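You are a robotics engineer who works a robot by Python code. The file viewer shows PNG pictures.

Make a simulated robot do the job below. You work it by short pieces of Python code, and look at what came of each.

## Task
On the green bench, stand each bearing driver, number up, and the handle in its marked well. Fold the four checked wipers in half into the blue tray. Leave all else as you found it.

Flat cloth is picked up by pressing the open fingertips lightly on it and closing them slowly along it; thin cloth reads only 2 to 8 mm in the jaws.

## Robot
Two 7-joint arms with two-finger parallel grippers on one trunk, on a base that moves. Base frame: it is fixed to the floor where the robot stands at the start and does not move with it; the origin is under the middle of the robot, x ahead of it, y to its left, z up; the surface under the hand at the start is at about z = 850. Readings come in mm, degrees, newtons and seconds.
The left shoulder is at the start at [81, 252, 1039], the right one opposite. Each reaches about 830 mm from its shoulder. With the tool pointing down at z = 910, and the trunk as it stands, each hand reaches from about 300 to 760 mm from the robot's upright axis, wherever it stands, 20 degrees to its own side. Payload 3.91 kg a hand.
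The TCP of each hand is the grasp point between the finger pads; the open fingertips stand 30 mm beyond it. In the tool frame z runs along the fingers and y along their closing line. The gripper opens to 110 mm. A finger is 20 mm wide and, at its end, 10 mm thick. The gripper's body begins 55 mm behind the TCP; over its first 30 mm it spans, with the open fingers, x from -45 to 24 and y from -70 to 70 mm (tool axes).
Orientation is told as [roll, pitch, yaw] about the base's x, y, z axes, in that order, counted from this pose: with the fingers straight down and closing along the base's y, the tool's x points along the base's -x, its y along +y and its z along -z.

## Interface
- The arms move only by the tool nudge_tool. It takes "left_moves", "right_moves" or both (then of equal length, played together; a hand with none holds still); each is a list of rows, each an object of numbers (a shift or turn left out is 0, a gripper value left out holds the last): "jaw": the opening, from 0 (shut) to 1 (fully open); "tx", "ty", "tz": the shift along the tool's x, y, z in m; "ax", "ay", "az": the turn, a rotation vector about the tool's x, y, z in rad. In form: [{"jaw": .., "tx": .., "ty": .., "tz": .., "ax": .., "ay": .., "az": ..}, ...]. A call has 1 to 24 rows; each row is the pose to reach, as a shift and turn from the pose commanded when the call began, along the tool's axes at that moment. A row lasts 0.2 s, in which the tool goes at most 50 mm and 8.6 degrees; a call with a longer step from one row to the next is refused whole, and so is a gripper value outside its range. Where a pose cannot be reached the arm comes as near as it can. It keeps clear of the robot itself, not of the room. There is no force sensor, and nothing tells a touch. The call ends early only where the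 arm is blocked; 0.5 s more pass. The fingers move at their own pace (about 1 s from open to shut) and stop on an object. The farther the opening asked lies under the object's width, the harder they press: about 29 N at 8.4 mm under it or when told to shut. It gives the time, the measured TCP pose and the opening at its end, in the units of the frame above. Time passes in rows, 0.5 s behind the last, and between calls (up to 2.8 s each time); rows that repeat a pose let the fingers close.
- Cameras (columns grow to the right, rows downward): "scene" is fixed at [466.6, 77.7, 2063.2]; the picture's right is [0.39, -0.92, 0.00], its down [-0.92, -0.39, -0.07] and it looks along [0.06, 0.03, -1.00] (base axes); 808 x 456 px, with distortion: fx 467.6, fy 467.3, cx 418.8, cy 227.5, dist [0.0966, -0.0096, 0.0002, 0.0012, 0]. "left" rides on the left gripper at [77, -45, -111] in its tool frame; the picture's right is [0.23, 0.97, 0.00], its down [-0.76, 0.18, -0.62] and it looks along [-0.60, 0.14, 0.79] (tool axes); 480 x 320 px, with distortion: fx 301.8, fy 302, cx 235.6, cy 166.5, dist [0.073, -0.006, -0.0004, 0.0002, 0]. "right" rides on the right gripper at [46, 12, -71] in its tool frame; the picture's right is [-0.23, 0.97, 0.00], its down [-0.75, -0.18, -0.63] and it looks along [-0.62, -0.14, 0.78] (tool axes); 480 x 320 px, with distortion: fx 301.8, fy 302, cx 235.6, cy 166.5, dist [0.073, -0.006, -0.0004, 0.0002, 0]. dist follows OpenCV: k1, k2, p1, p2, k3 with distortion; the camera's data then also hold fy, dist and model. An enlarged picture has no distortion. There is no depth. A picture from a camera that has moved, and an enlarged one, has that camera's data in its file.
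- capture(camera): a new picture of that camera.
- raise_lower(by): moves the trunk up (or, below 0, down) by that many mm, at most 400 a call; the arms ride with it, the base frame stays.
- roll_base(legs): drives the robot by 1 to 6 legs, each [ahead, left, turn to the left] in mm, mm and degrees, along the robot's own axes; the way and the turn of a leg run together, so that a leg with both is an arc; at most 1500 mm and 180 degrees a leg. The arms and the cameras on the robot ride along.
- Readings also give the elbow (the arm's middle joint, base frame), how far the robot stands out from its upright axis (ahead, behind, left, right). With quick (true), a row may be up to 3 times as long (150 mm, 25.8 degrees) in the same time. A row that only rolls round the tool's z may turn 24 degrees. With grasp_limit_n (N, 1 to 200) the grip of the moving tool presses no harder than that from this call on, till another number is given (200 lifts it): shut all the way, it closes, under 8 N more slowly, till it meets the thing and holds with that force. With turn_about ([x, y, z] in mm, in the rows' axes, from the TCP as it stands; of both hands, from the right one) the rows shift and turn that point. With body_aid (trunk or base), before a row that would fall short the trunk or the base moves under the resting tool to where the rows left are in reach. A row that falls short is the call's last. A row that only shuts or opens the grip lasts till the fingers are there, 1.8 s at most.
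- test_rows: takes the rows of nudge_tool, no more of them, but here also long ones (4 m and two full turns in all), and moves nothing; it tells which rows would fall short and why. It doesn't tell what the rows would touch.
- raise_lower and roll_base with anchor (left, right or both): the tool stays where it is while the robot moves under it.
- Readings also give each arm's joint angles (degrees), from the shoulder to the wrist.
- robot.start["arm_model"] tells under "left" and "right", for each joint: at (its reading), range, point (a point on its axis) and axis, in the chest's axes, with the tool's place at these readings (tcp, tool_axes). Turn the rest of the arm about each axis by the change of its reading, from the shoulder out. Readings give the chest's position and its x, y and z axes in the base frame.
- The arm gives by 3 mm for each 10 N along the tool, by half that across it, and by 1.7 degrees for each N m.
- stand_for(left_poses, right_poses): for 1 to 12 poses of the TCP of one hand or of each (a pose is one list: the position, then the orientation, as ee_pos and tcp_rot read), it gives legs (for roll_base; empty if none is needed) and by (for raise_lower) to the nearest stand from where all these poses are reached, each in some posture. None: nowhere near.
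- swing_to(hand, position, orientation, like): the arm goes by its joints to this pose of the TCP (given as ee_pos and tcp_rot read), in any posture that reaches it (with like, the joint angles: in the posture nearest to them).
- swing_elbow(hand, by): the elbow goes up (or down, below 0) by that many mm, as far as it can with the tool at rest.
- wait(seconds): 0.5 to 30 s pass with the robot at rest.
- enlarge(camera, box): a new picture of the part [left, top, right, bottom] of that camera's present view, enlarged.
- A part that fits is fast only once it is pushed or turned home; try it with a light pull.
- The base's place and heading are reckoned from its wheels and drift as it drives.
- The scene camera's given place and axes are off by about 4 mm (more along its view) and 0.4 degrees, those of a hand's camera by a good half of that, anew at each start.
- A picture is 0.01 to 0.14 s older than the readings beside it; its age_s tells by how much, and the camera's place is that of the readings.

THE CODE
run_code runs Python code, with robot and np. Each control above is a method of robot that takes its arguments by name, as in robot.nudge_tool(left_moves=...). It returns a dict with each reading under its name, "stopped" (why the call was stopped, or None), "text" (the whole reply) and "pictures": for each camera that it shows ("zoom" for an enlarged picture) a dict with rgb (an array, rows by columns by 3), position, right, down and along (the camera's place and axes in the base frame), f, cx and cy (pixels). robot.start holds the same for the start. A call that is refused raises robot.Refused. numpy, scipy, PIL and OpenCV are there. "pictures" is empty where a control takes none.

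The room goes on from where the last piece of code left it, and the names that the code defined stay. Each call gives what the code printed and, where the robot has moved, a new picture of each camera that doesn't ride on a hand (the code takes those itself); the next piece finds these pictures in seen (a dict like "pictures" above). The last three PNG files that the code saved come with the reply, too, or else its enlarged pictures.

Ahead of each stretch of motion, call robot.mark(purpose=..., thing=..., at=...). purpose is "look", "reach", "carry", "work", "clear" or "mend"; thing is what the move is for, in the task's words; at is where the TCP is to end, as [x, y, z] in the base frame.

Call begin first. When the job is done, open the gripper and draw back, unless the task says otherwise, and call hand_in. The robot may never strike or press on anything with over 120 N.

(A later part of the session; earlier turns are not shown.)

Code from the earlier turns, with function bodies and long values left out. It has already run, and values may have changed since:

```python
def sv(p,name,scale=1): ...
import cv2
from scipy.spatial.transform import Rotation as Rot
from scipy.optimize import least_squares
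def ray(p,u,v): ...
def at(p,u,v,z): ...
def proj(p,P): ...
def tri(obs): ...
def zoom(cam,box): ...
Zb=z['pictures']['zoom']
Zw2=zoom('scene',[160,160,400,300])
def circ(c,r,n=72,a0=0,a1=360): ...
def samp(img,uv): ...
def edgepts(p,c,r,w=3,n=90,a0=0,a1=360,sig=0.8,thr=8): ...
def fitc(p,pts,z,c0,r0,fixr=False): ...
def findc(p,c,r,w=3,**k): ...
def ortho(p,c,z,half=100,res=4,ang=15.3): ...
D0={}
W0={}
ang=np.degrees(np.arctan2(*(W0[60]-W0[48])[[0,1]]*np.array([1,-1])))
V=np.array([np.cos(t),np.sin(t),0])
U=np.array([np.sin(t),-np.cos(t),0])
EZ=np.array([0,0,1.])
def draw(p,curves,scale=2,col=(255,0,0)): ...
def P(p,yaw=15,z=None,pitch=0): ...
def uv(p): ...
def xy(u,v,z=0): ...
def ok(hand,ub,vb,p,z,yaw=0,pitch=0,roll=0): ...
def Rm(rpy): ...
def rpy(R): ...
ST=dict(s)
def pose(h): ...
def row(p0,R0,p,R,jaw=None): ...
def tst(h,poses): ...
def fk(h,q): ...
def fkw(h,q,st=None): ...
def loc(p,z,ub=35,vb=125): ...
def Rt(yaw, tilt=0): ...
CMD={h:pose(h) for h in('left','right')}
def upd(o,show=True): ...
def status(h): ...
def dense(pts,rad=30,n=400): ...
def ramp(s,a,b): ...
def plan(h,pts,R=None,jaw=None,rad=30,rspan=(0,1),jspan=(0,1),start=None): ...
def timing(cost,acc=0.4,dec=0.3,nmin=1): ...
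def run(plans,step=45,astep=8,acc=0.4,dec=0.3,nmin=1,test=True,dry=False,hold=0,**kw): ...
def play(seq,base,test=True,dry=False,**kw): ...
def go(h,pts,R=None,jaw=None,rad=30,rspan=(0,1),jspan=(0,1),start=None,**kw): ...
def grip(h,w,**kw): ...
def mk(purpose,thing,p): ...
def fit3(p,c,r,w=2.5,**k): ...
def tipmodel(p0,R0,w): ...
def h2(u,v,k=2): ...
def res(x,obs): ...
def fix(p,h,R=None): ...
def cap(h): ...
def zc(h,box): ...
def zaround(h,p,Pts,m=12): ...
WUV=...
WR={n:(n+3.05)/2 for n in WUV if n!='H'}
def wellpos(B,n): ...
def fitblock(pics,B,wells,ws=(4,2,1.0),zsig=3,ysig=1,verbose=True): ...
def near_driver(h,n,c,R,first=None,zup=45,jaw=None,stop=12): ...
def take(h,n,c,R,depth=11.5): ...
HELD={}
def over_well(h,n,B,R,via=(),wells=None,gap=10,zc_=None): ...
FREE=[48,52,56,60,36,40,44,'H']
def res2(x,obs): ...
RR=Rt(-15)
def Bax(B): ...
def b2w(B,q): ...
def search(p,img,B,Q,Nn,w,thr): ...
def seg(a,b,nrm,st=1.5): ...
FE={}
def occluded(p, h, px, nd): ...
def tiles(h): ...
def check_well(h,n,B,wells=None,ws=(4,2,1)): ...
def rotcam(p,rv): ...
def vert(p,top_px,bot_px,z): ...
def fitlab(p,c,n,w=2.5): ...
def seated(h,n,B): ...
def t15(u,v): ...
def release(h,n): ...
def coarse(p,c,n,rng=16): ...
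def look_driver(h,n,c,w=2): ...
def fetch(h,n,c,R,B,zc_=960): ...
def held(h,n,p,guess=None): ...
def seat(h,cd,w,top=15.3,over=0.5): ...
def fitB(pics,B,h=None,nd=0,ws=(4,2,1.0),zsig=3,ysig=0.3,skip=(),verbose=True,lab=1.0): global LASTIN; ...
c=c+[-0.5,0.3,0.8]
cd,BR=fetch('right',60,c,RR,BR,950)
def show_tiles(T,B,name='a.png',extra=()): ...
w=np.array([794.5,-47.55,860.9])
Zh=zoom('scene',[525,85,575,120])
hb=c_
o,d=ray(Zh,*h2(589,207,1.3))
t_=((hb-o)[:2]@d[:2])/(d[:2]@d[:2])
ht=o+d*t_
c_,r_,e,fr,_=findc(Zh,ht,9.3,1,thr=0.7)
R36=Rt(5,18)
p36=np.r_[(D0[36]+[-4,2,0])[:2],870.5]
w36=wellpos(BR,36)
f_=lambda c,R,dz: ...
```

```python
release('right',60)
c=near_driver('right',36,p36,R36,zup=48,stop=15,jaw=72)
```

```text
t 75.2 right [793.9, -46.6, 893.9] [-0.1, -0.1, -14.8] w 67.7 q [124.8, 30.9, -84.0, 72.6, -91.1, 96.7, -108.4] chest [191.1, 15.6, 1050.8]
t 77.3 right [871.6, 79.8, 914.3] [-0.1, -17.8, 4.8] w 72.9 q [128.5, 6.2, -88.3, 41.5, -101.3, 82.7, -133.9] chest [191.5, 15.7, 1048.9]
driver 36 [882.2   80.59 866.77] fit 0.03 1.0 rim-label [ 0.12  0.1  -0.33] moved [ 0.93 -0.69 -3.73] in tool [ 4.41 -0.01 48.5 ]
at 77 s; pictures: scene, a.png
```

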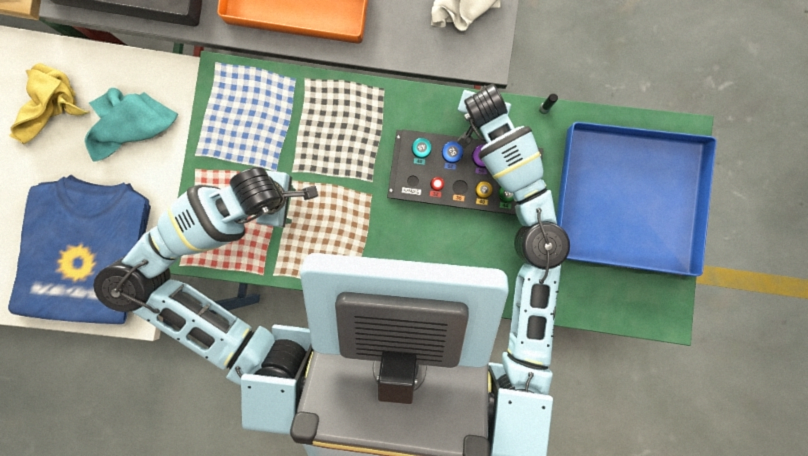

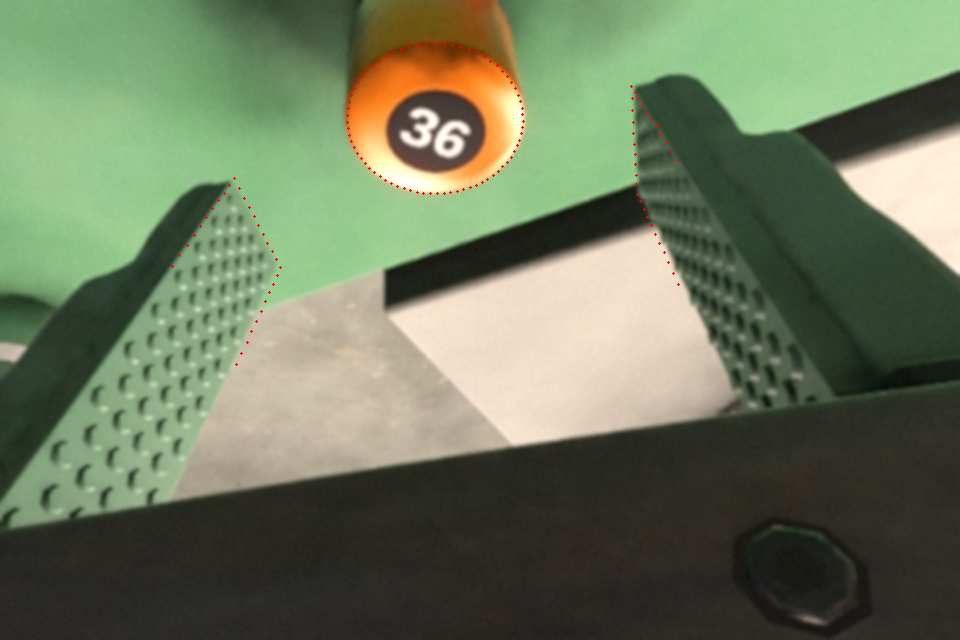

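```python
g=take('right',36,c+[0.5,0,0],R36,depth=11)
p=cap('right'); cd,Za=held('right',36,p,c)
BR=np.array([731.8,186.5,860.8,15.1])
cd,BR=over_well('right',36,BR,R36,via=[g+[0,0,62]],zc_=g[2]+62)
show_tiles(tiles('right'),BR,'a.png',[circ(cd,18)])
```

```text
t 78.6 right [873.7, 79.6, 883.9] [0.0, -18.3, 5.2] w 72.9 q [125.9, 7.0, -89.2, 42.9, -102.5, 79.6, -133.2] chest [191.5, 15.8, 1048.9]
t 79.3 right [873.7, 79.5, 883.8] [0.0, -18.3, 5.2] w 34.6 q [125.9, 7.0, -89.2, 42.9, -102.5, 79.6, -133.1] chest [191.5, 15.8, 1048.9]
held [882.31  79.76 867.5 ] fit 0.05 1.0 rim-label [ 0.26 -0.05 -0.52] tool [-3.05 -0.52 18.18]
t 81.6 right [669.5, 55.7, 911.8] [0.2, -18.0, 4.7] w 34.6 q [129.5, 26.2, -87.6, 105.0, -101.6, 93.0, -91.5] chest [191.5, 15.8, 1048.9]
held [678.09  55.66 895.16] fit 0.06 1.0 rim-label [ 0.35 -0.05 -0.62] tool [-2.99 -0.81 18.47]
block [732.09 185.75 859.87  15.58] score 71 next [(28, array([ 6.59, -8.36, -0.17, -1.5 ]))] {'far': (12, 43), 'l36': (6, 6), 'l40': (32, 33), 'l48': (6, 7), 'l56': (10, 17), 'w36': (19, 32)}
well-driver [  0.68  -1.88 -35.28]
at 82 s; pictures: scene, b.png, a.png
```

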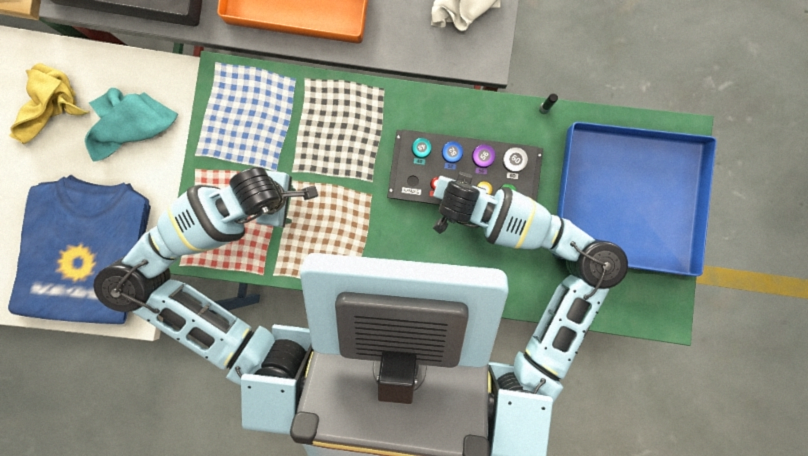

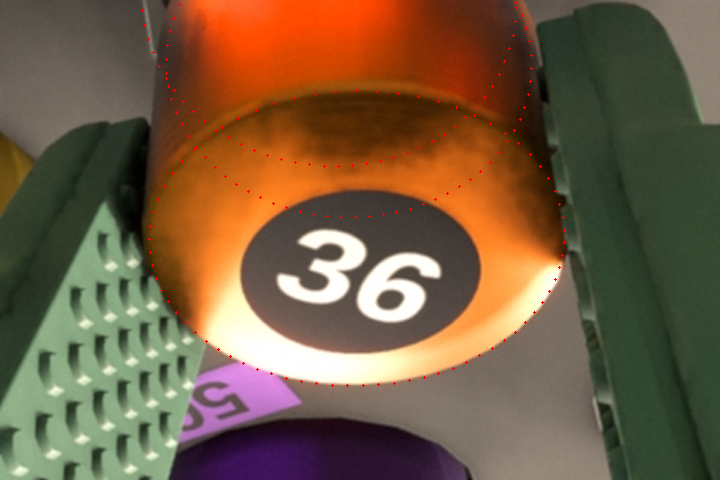

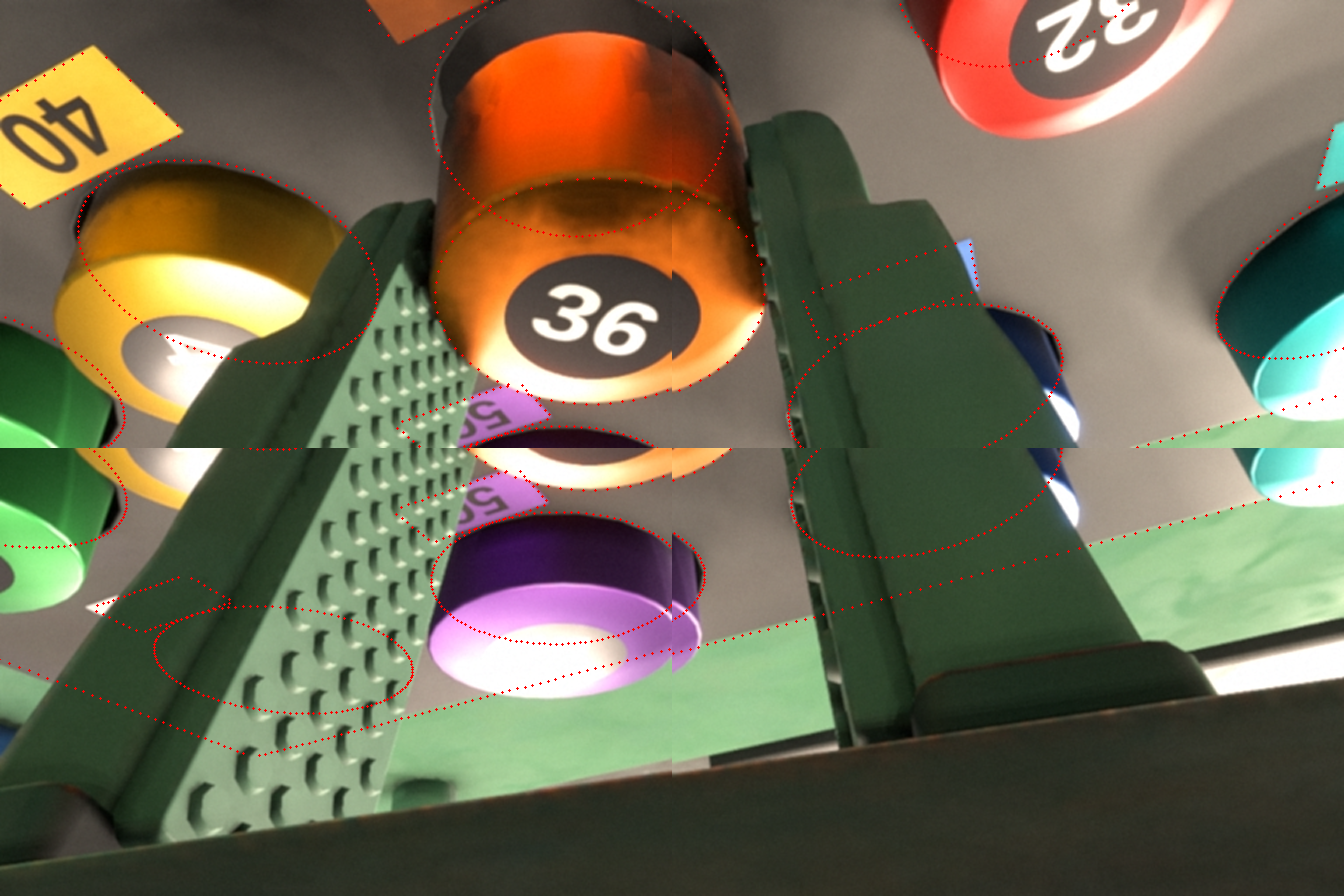

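```python
p=cap('right'); Zb2=zc('right',[130,0,310,120])
pts=edgepts(Zb2,cd-[0,0,24],18,2.5,a0=130,a1=240,thr=2); x,e,fr=fitc(Zb2,pts,cd[2]-24,cd,18,fixr=True); print(x[:2]-cd[:2],e,fr)
pts=edgepts(Zb2,wellpos(BR,36),WR[36],1.5,a0=80,a1=280,thr=1); xw,e,fr=fitc(Zb2,pts,BR[2],wellpos(BR,36),WR[36],fixr=True); print(xw[:2]-wellpos(BR,36)[:2],e,fr,len(pts))
sv(draw(Zb2,[circ(cd-[0,0,24],18),circ(wellpos(BR,36),WR[36])],2),'a.png')
```

```text
[-1.06 -0.06] 0.06424876444781447 0.9195402298850575
[0.59 0.37] 0.11337606674734602 0.7241379310344828 58
at 82 s; pictures: a.png
```

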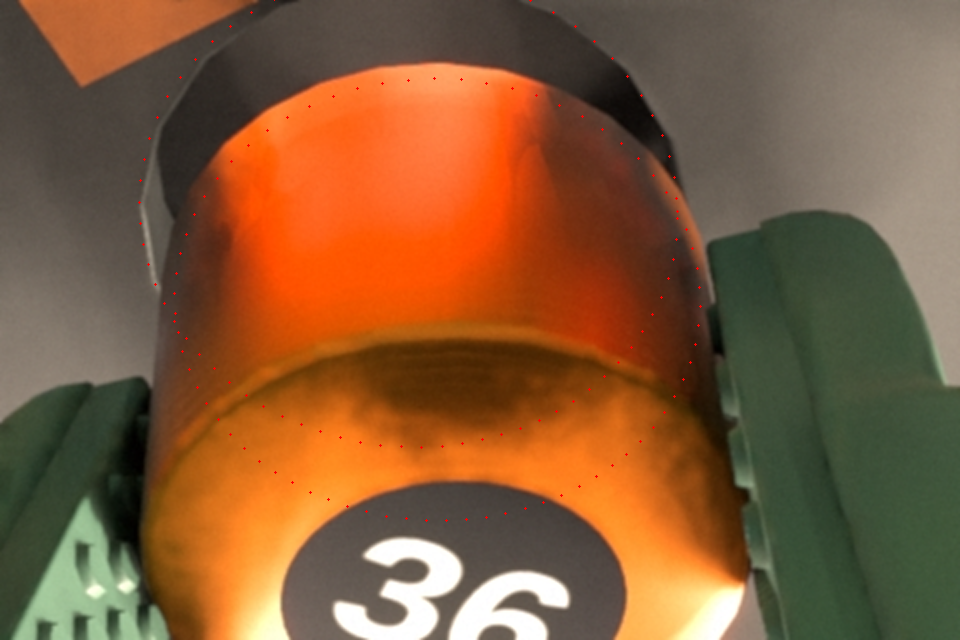

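```python
w=np.r_[cd[:2]+[1.5,-1.6],860.3]
e=seat('right',cd,w,top=15.8)
d=seated('right',36,BR)
```

```text
t 82.7 right [670.6, 53.9, 895.4] [0.1, -18.2, 4.8] w 34.6 q [127.9, 26.5, -88.6, 105.5, -103.6, 91.7, -91.2] chest [191.1, 15.7, 1049.0]
delta [  1.5   -1.6  -19.56] err [-0.4  -0.2   3.16]
held [677.83  54.11 879.79] fit 0.05 1.0 rim-label [-1.58  0.16  0.8 ] tool [-1.99 -0.43 17.08]
block [732.44 186.24 860.02  15.47] score 54 next [(41, array([-1.02,  3.34, -0.01,  0.03]))] {'far': (14, 28), 'l36': (11, 16), 'l40': (21, 28), 'l56': (16, 25)}
seated offset [-1.05 -0.26 19.77]
at 83 s; pictures: scene, c.png
```

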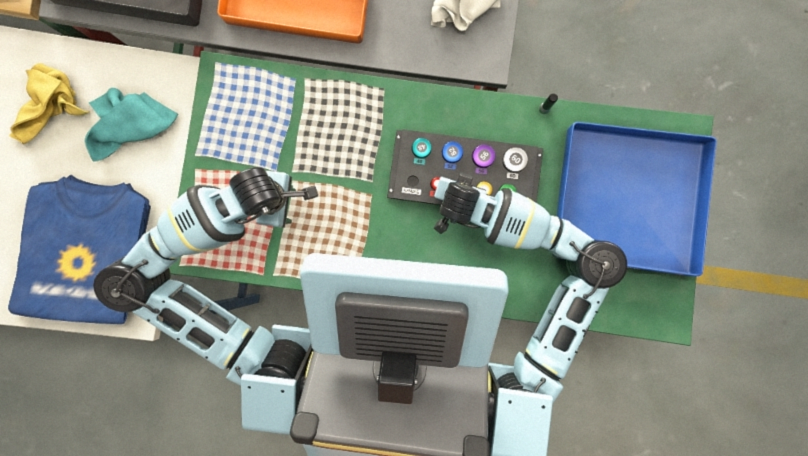

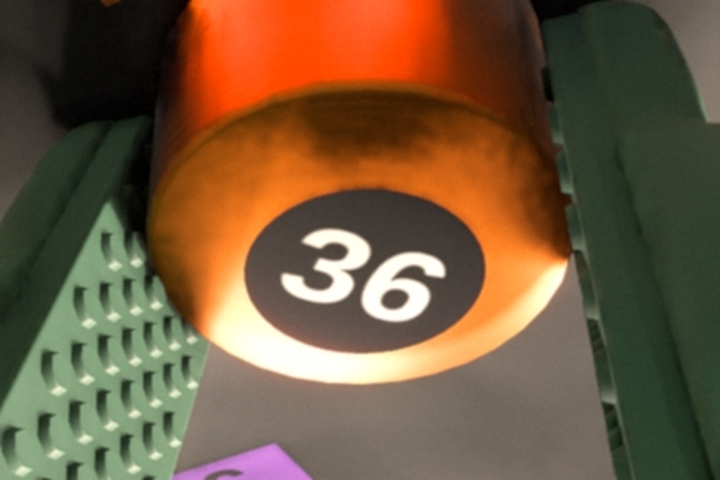

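```python
FREE.remove(36); release('right',36)
p=cap('right'); c36=cd.copy(); c36[2]=877; c36[:2]=wellpos(BR,36)[:2]
Za=zaround('right',p,circ(c36,18),25); cl,e,fr=fitlab(Za,c36,36,w=3); B2=fitB(tiles('right'),BR,'right',36,ws=(2,))
print(cl-wellpos(B2,36)); sv(p,'a.png',2)
```

```text
t 83.4 right [670.1, 55.8, 895.3] [0.1, -18.3, 4.9] w 42.9 q [128.0, 26.3, -88.7, 105.5, -103.7, 91.7, -91.1] chest [191.2, 16.0, 1048.9]
block [732.75 186.04 859.42  15.46] score 55 next [(48, array([-4.16,  0.07,  1.52,  0.17]))] {'far': (23, 34), 'l36': (12, 19), 'l40': (18, 25), 'l56': (15, 31)}
[-0.16 -0.71 17.38]
at 83 s; pictures: scene, a.png
```

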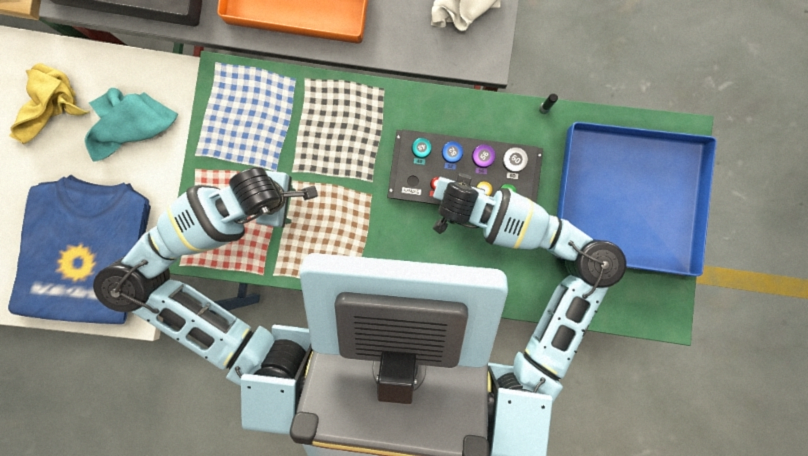

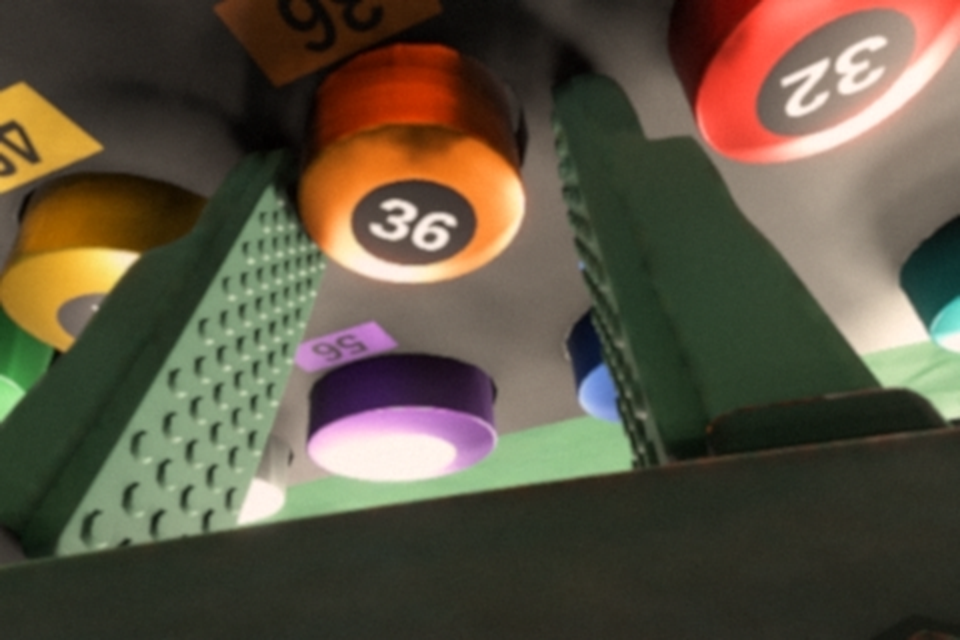

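```python
RH=Rt(0,25); hx=np.array([955.0,-67.5,934.0])
cross=hx-[0,0,30]; gH=cross-12*RH[:,2]; hov=gH-58*RH[:,2]+[0,0,10]
p0,_=pose('right')
print(tst('right',[(hov,RH),(gH,RH)]))
mk('reach','handle',gH)
go('right',[p0+[0,0,60],hov+[-35,10,5],hov],RH,jaw=64,rad=35,rspan=(0.2,0.9),jspan=(0.2,0.7),start=CMD['right'])
p=cap('right'); p0,R0=pose('right')
def hmodel(t): return [circ(t,9.07),circ(t-[0,0,6],11.5),circ(t-[0,0,73],13.2),circ(t-[0,0,91],13.2)]
sv(draw(p,hmodel(hx)+[tipmodel(p0,R0,64)],2),'a.png')
```

```text
every row is in reach
t 85.8 right [925.7, -67.0, 977.0] [-0.1, -24.7, 0.3] w 63.4 q [132.7, 24.2, -86.5, 50.8, -104.5, 82.3, -138.6] chest [191.5, 15.6, 1049.7]
at 86 s; pictures: scene, a.png
```

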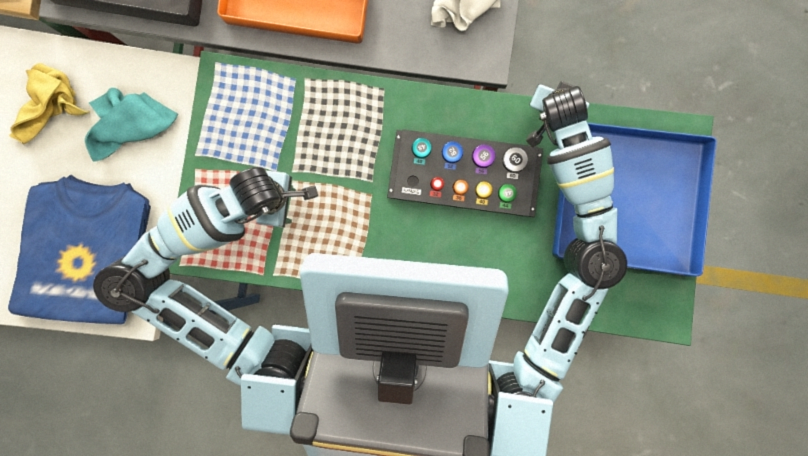

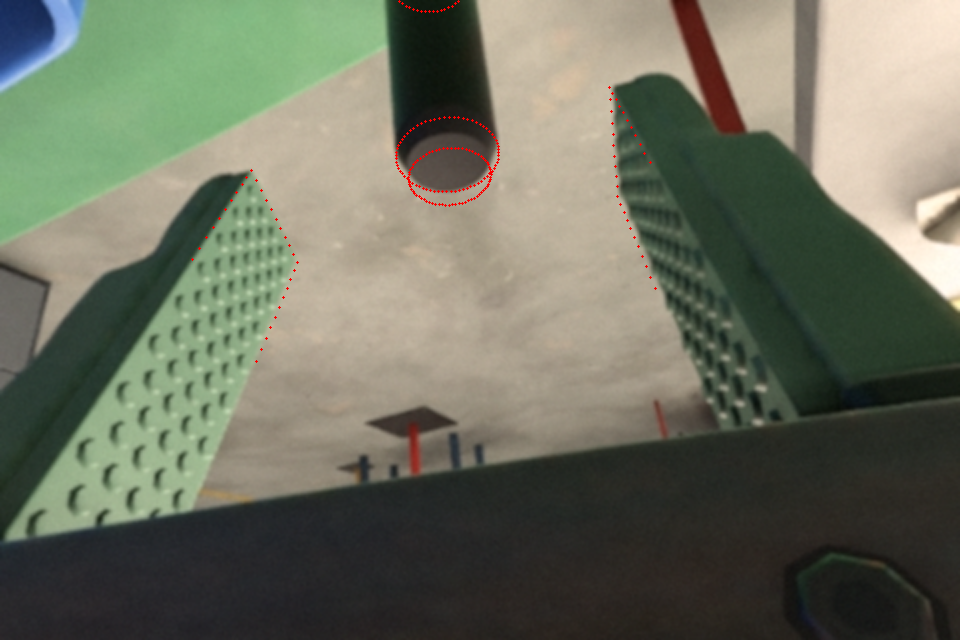

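```python
Zh2=zc('right',[175,0,275,110])
t0=at(p,*h2(448,162),931); t1,e,fr=fit3(Zh2,t0,9.07,w=1.5,thr=1); print(t0,t1,e,fr)
# scene ray, shifted by the offset seen at driver 36 and well 60
sv(draw(Zh2,hmodel(t1)+[circ(t1-[0,0,40],11)],2),'a.png')
print('offset to scene',t1-np.array([957.5,-70.3,937.3]))
```

```text
[953.34 -67.23 931.  ] [953.59 -67.2  931.52] 0.03722452094149631 1.0
offset to scene [-3.91  3.1  -5.78]
at 86 s; pictures: a.png
```

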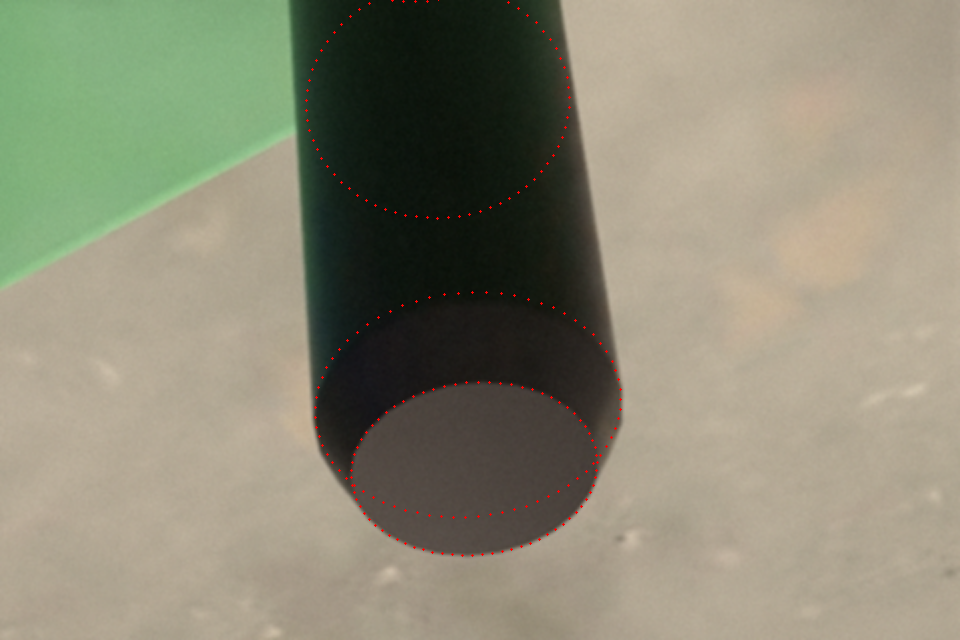

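```python
cross=t1-[0,0,30]; gH=cross-12*RH[:,2]-1.0*np.array([1,0,0])
mk('reach','handle',gH)
go('right',[gH],RH,nmin=6)
e=pose('right')[0]-gH; print(e)
assert np.linalg.norm(e)<2.8
grip('right',12)
p=cap('right'); p0,R0=pose('right'); Zh3=zaround('right',p,circ(t1,12),25)
t2,e,fr=fit3(Zh3,t1,9.07,w=2,thr=1); print('top after grip',t2,e,fr,R0.T@(t2-p0)); HELD['right']=R0.T@(t2-p0); RHp=R0.copy()
sv(draw(p,hmodel(t2),2),'b.png')
assert 19<ST['right_gripper_width']<26
wH=wellpos(np.array([732.3,186.0,860.3,15.2]),'H'); hov=wH+[0,0,91+10]-RH@HELD['right']
mk('carry','handle',hov-[0,0,20])
go('right',[p0+[0,0,66],[hov[0],hov[1],p0[2]+68],hov],RH,rad=28)
p=cap('right'); p0,R0=pose('right'); tg=p0+R0@HELD['right']; Zh3=zaround('right',p,circ(tg,12),25)
t3,e,fr=fit3(Zh3,tg,9.07,w=2,thr=1); print('top',t3,e,fr,R0.T@(t3-p0))
T=tiles('right'); BR=fitB(T,np.array([732.3,186.0,860.3,15.2]),'right',0,ws=(4,))
print('well-top',wellpos(BR,'H')-t3)
show_tiles(T,BR,'a.png',hmodel(t3))
```

```text
t 87.2 right [947.5, -67.4, 912.1] [0.1, -25.2, -0.2] w 63.4 q [126.9, 21.8, -87.5, 44.6, -106.2, 75.0, -140.4] chest [191.6, 15.5, 1049.7]
[-0.02 -0.2  -0.29]
t 88.0 right [947.4, -67.3, 912.3] [0.1, -25.2, -0.2] w 22.4 q [126.9, 21.8, -87.5, 44.6, -106.2, 75.0, -140.4] chest [191.5, 15.6, 1049.7]
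top after grip [949.72 -67.31 932.52] 0.15214934446253725 0.9264705882352942 [-10.71   0.02 -17.31]
t 91.0 right [643.5, 172.7, 940.6] [-0.2, -24.9, 0.3] w 22.4 q [133.8, 4.6, -88.8, 89.6, -104.5, 96.3, -81.6] chest [191.8, 15.9, 1048.9]
top [647.36 171.8  960.31] 0.15080295481146955 0.9411764705882353 [-11.79  -0.98 -16.25]
block [734.43 184.69 859.92  14.94] score 78 next [(56, array([-1.48,  1.01,  0.36,  1.12]))] {'far': (11, 34), 'l32': (11, 17), 'l48': (2, 20), 'l56': (57, 93), 'right': (3, 10), 'wH': (4, 16)}
well-top [   0.61    0.28 -100.39]
at 91 s; pictures: scene, b.png, a.png
```

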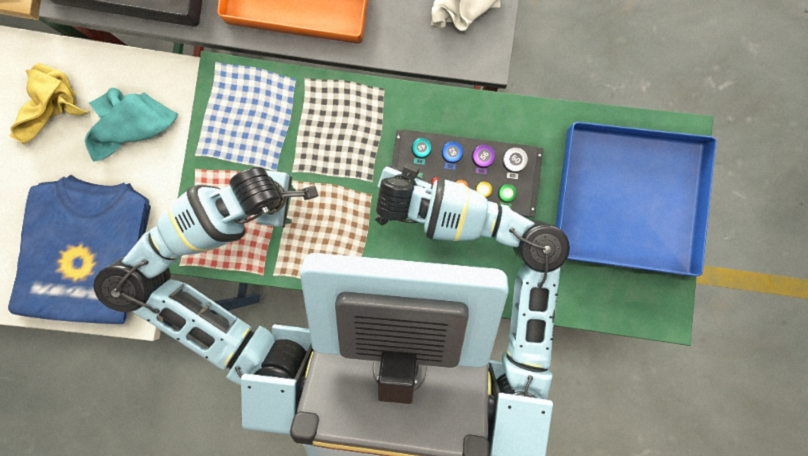

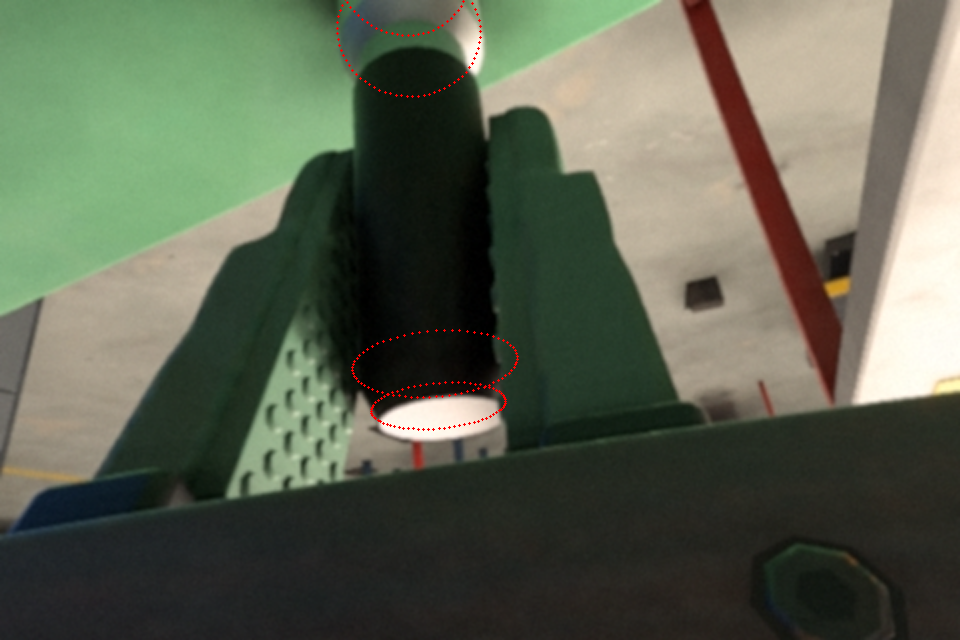

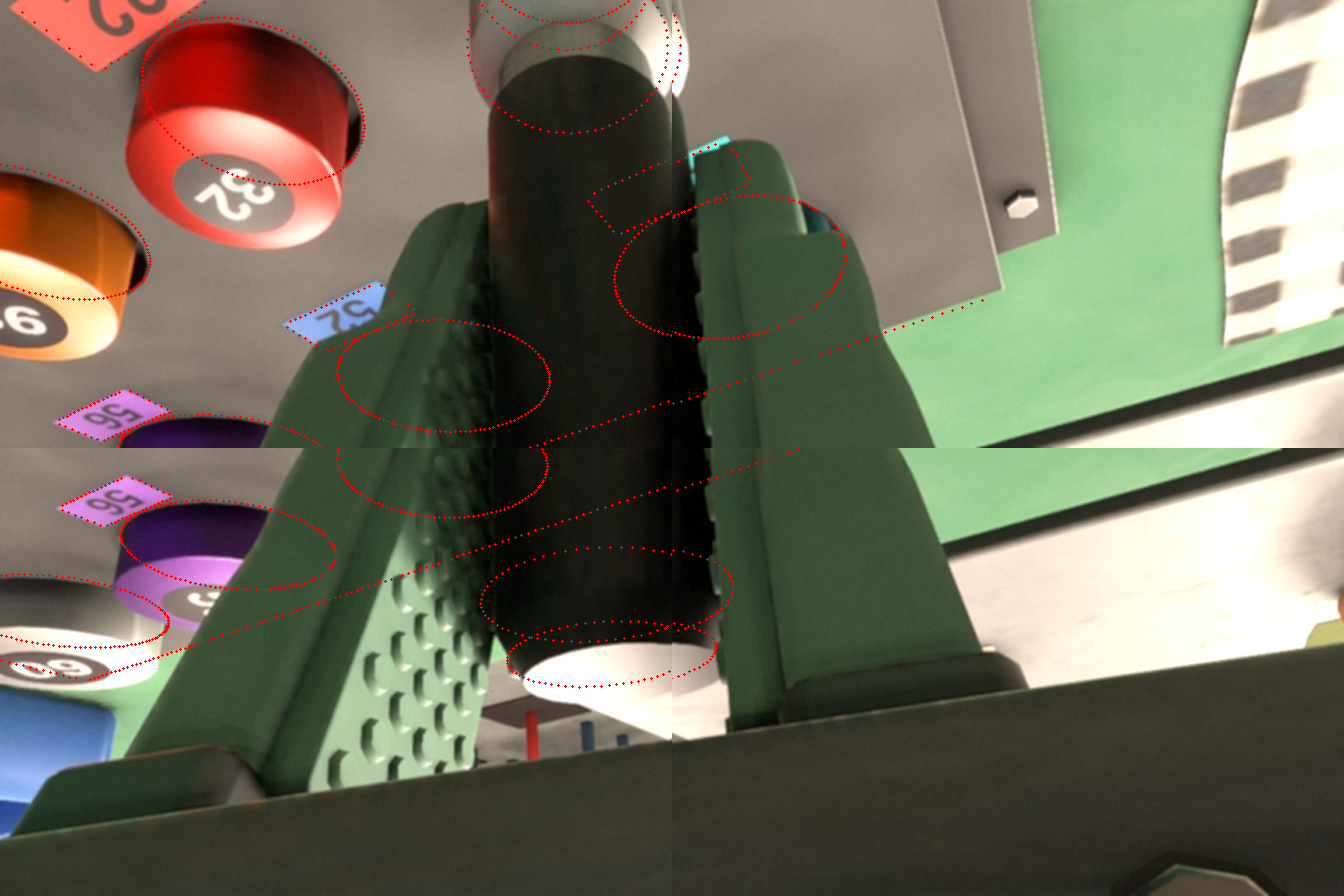

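```python
pg=np.array([947.4,-67.3,912.3]); Rg=Rm([0.1,-25.2,-0.2]); tool_top=Rg.T@(t1-pg); tool_ax=Rg.T@EZ
p0,R0=pose('right'); tp=p0+R0@tool_top; ax=R0@tool_ax; print(tool_top,tp,ax*100,'foot',tp-91*ax)
def ring(t,ax,d,r):
    e1=np.cross(ax,[0,1,0]);e1/=np.linalg.norm(e1);e2=np.cross(ax,e1);a=np.radians(np.arange(0,360,5))
    return t-d*ax+r*(np.cos(a)[:,None]*e1+np.sin(a)[:,None]*e2)
Ztop=zc('right',[165,165,285,245]); Zlow=zc('right',[150,0,270,80])
M=[ring(tp,ax,0,9.07),ring(tp,ax,6,11.7),ring(tp,ax,60,10.5),ring(tp,ax,73,13.2),ring(tp,ax,91,13.2)]
sv(np.vstack([draw(Zlow,M+[circ(wellpos(BR,'H'),14.9)],2),draw(Ztop,M,2)]),'a.png')
sv(np.hstack([cv2.resize(T[0]['rgb'],None,fx=2,fy=2,interpolation=cv2.INTER_CUBIC),cv2.resize(T[1]['rgb'],None,fx=2,fy=2,interpolation=cv2.INTER_CUBIC)]),'b.png')
Zs=zoom('scene',[380,150,440,215]); sv(Zs,'c.png')
```

```text
[-13.78   0.15 -14.75] [649.79 172.94 959.78] [  0.52   0.48 100.  ] foot [649.31 172.5  868.78]
at 91 s; pictures: a.png, b.png, c.png
```

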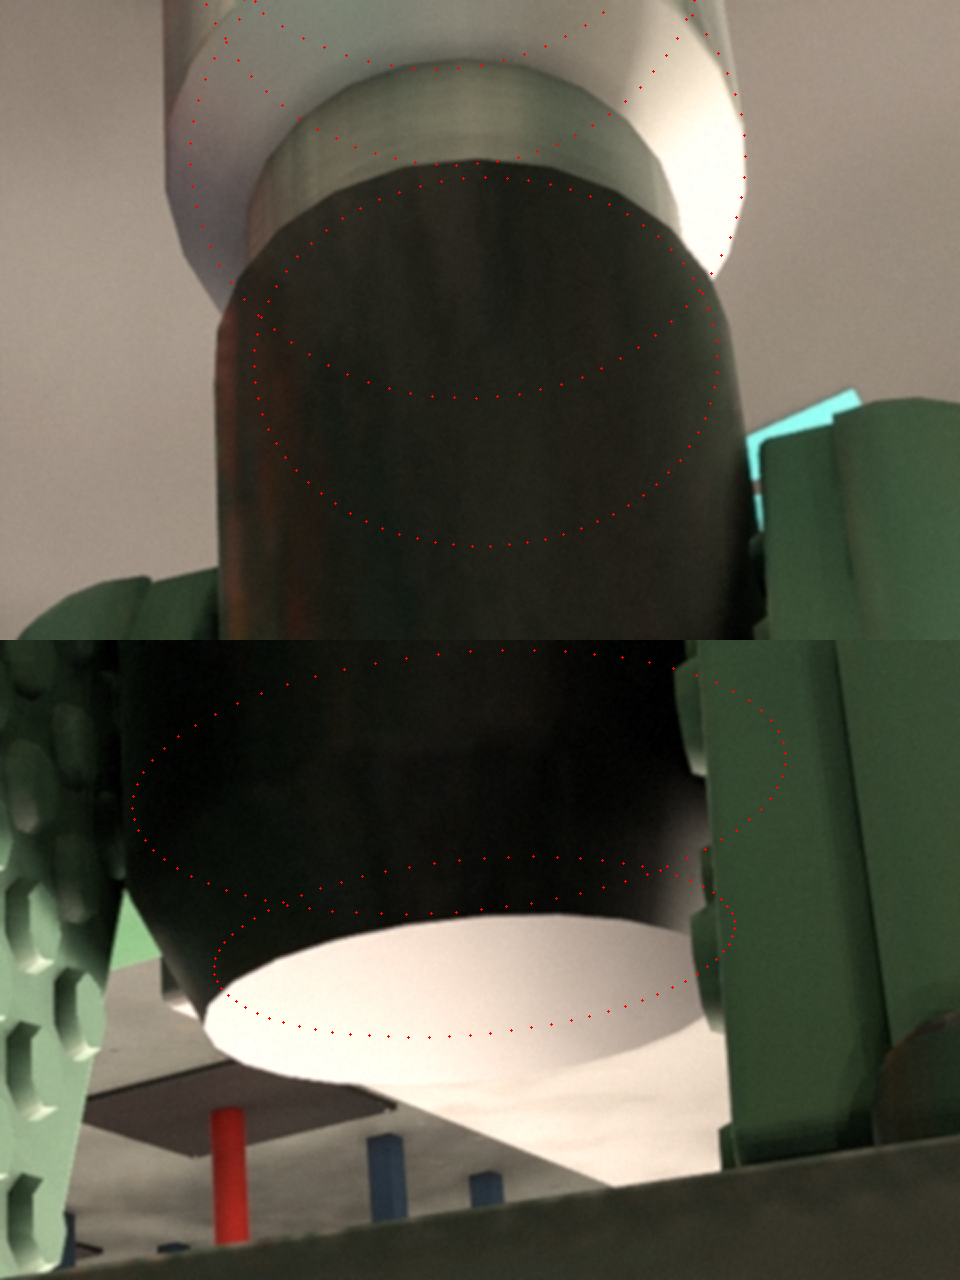

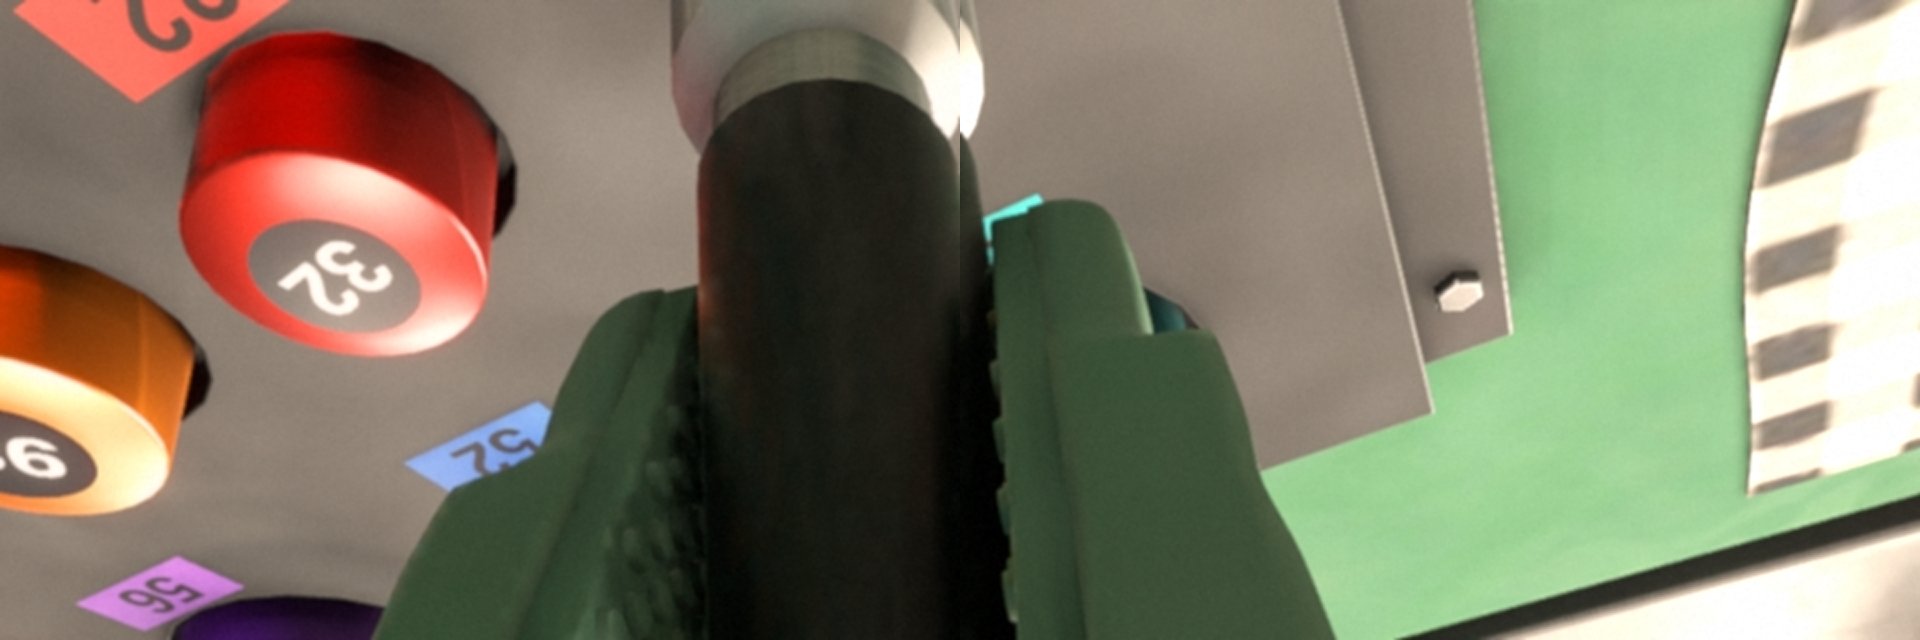

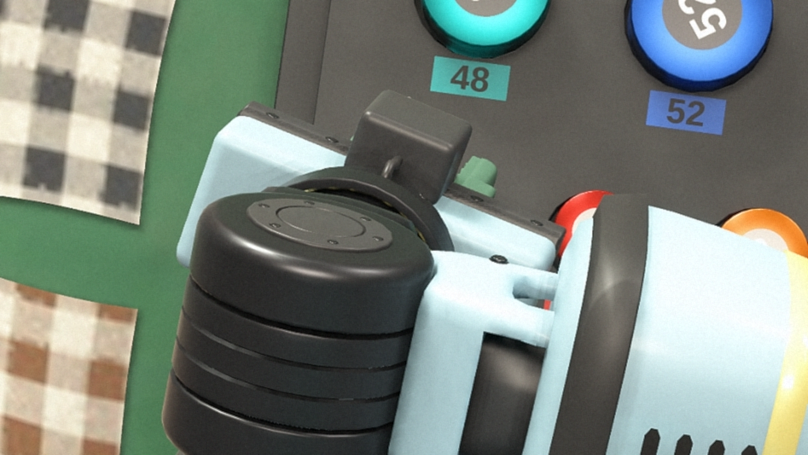

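```python
# top face centre now (ellipse through hand-picked extremes), ray moved back into the grasp pose
ft=at(Ztop,*h2(462,999-640),961); 
best=None
for zz in (960.5,961.5,962.5):
    g0=at(Ztop,*h2(462,1000-640),zz); c_,r_,e,fr,pts=findc(Ztop,g0,9,1.2,thr=2); print(zz,c_,2*r_,e,fr)
    if zz==961.5: best=c_
o,d=Ztop['position'],best-Ztop['position']; d/=np.linalg.norm(d)
o2=pg+Rg@(R0.T@(o-p0)); d2=Rg@(R0.T@d)
o1=Zh2['position']; d1=(t1-o1)/np.linalg.norm(t1-o1)
A=np.stack([d1,-d2],1)[[0,2]]; ts=np.linalg.solve(A,(o2-o1)[[0,2]]); X1=o1+d1*ts[0]; X2=o2+d2*ts[1]
print('top at grasp',X1,X2,'face dia',18.14*ts[0]/np.linalg.norm(t1-o1))
top_now=o+d*ts[1]; print('top now',top_now)
# block corners
def lab(n,su,top):
    u0,v0=WUV[n]; t=v0-WR[n]-1.0; return np.array([u0+su*14.2-0.07,(t if top else t-13.6)-0.22,1.0])
cor=at(Zb,125.3,58.3,863)-W0[48]; cor=np.array([cor@U,cor@V,0]); print('corner',cor)
le=at(Zb,110,186,863)-W0[48]; print('left edge',le@U,le@V)
ob=[(T[0],(137,103),lab(32,1,1)),(T[0],(15,10),lab(32,1,0)),(T[0],(404,464),lab(52,1,0)),(T[0],(540,401),lab(52,-1,0)),
    (T[0],(76,604),lab(56,1,0)),(T[0],(177,556),lab(56,-1,0)),(T[0],(244,586),lab(56,-1,1)),(T[0],(145,631),lab(56,1,1)),
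    (T[1],(1039-960,194),lab(48,-1,0)),(T[1],(1435-960,413),cor)]
def fr_(x):
    Rr=Rot.from_rotvec(np.radians(x[4:6].tolist()+[0])).as_matrix(); u,v=Bax(x); out=[]
    for pp,px,q in ob:
        Pw=x[:3]+Rr@(q[0]*u+q[1]*v+q[2]*EZ); out+=list((proj(pp,Pw)[0]-h2(*px))/0.6)
    o_,d_=ray(T[1],*h2(1339-960,2)); n_=Rr@EZ; X=o_+d_*((x[:3]-o_)@n_)/(d_@n_); out.append(((X-x[:3])@(Rr@u)-cor[0])/0.2)
    return np.r_[out,x[4:6]/0.7,(x[3]-15.2)/0.5]
sol=least_squares(fr_,np.r_[BR,0,0]); x=sol.x; print(x,sol.fun)
Rr=Rot.from_rotvec(np.radians(x[4:6].tolist()+[0])).as_matrix(); u,v=Bax(x); wH=x[:3]+Rr@(WUV['H'][0]*u+WUV['H'][1]*v); print('well H',wH)
M=[ring(top_now,ax,0,8.9),ring(top_now,ax,6,11.7),ring(top_now,ax,61,11.5),ring(top_now,ax,73,13.3),ring(top_now,ax,74.5,13.3),ring(top_now,ax,91,13.3)]
sv(np.vstack([draw(Zlow,M+[circ(wH,14.9)],2),draw(Ztop,M,2)]),'a.png')
```

```text
960.5 [653.19 171.65 960.5 ] 18.592654126018616 0.10293192797567663 1.0
961.5 [650.24 172.3  961.5 ] 17.924904708197023 0.10184796659654083 0.9879518072289156
962.5 [647.29 172.94 962.5 ] 17.255930206780086 0.0959199107891413 1.0
top at grasp [950.43 -66.66 934.44] [950.43 -67.04 934.44] face dia 17.572957094810324
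top now [646.64 173.08 962.72]
corner [-55.07  43.9    0.  ]
left edge -53.60560591230451 -37.77987600344424
[734.04 185.29 859.87  14.95  -0.26   0.69] [ 2.88  0.87 -2.46 -1.47 -0.54 -0.75 -1.45  0.64 -0.99 -0.58  0.11  0.29  2.14  1.17  0.87 -0.15  0.85  0.49 -0.7  -0.26 -0.51 -0.37  0.99 -0.49]
well H [647.58 172.65 860.97]
at 91 s; pictures: a.png
```

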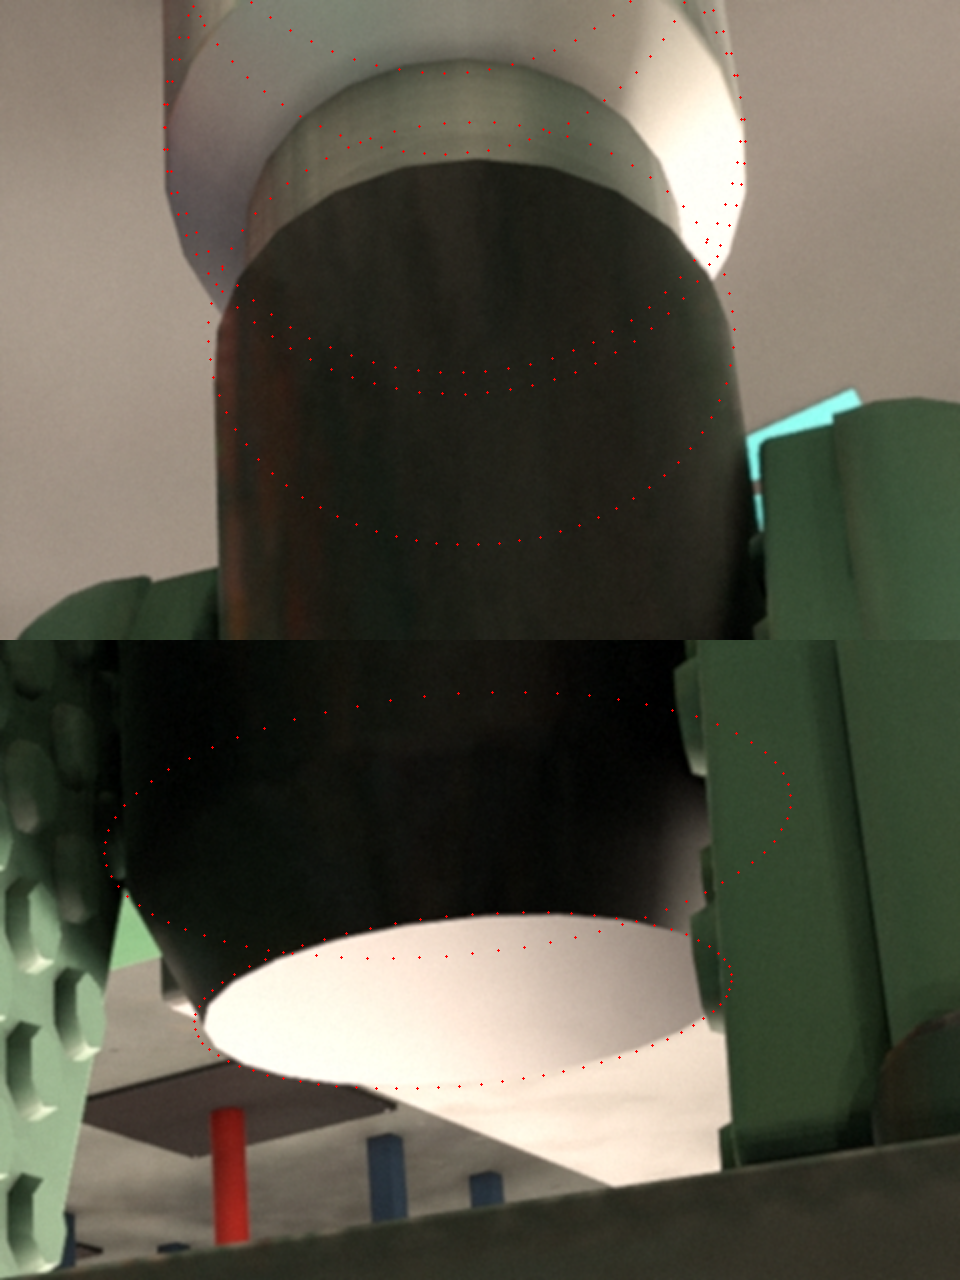

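```python
p0,R0=pose('right'); t_a=p0+[-0.7,0.1,-14.5]
go('right',[p0+[-0.7,0.1,-4],t_a],None,rad=2,nmin=4)
e=pose('right')[0]-t_a; print(e)
if e[2]<1.8:
    t_b=t_a+[0,0,-5.5]; go('right',[t_b],None,nmin=2,start=CMD['right']); print(pose('right')[0]-t_b)
sv(cap('right'),'a.png',2)
```

```text
t 92.2 right [643.2, 173.2, 926.3] [-0.2, -24.9, 0.3] w 22.4 q [132.6, 4.6, -89.8, 90.2, -105.6, 95.4, -80.8] chest [191.8, 15.9, 1048.9]
[0.4 0.4 0.2]
t 92.8 right [643.2, 173.2, 921.8] [-0.2, -24.9, 0.3] w 22.4 q [132.1, 4.6, -90.2, 90.3, -106.1, 95.0, -80.6] chest [191.7, 15.9, 1048.9]
[0.4 0.4 1.2]
at 93 s; pictures: scene, a.png
```

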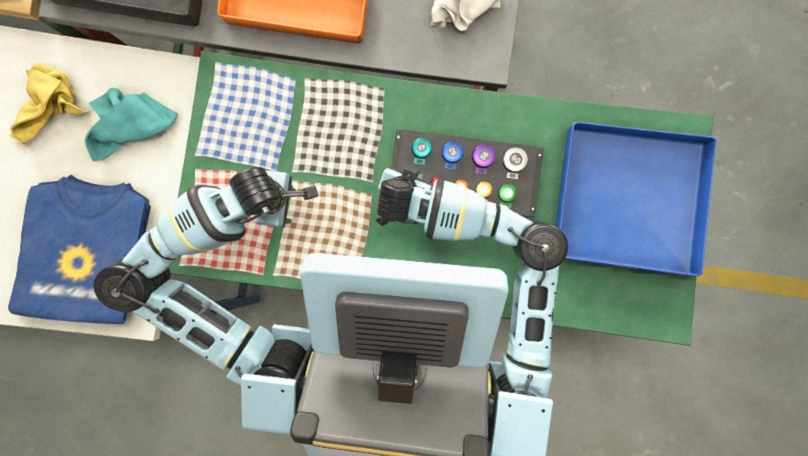

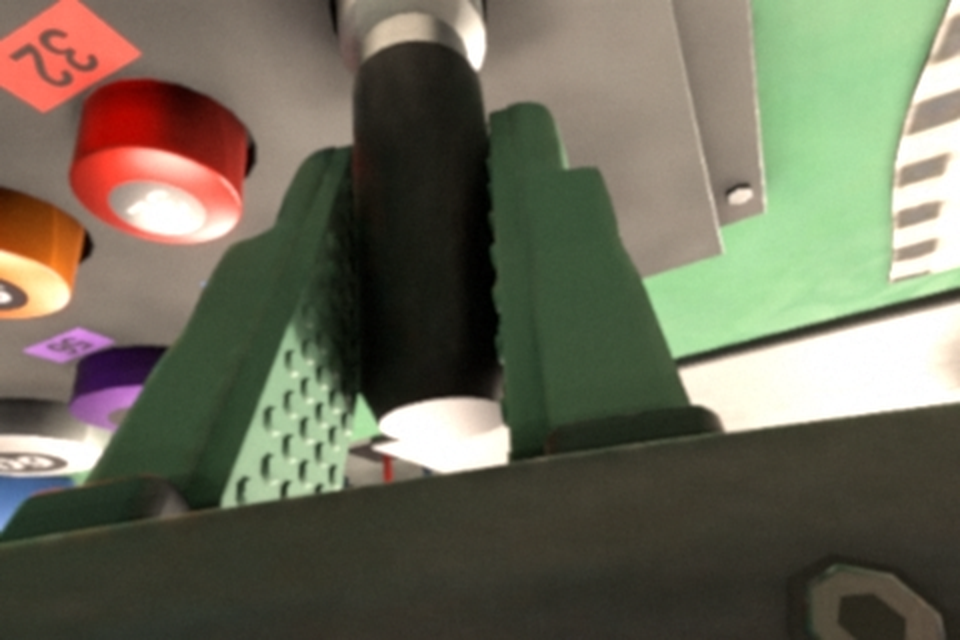

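```python
def gridimg(pics,uc,vc,hu,hv,z=847,res=2.2,step=50):
    im=None
    for p_ in pics:
        o_=ortho(p_,xy(uc,vc),z,(hu,hv),res,ang); im=o_ if im is None else np.where(o_.sum(2,keepdims=True)>0,o_,im)
    im=np.ascontiguousarray(im)
    for u_ in np.arange(np.ceil((uc-hu)/step)*step,uc+hu,step):
        x_=int((u_-uc+hu)*res); cv2.line(im,(x_,0),(x_,12),(255,255,0),1); cv2.putText(im,str(int(u_)),(x_+2,24),0,0.42,(255,255,0),1)
        for v_ in np.arange(np.ceil((vc-hv)/step)*step,vc+hv,step): cv2.drawMarker(im,(x_,int((vc+hv-v_)*res)),(255,0,255),cv2.MARKER_CROSS,7,1)
    for v_ in np.arange(np.ceil((vc-hv)/step)*step,vc+hv,step):
        y_=int((vc+hv-v_)*res); cv2.putText(im,str(int(v_)),(2,y_-2),0,0.42,(255,255,0),1)
    return im
Zn=zoom('scene',[165,160,385,295]); Zfar=zoom('scene',[180,55,400,190])
sv(gridimg([Zfar],-340,765,260,160),'a.png')
sv(gridimg([Zn],-340,500,260,160),'b.png')
sv(gridimg([Zw2],-340,500,260,160),'c.png')
```

```text
at 93 s; pictures: a.png, b.png, c.png
```

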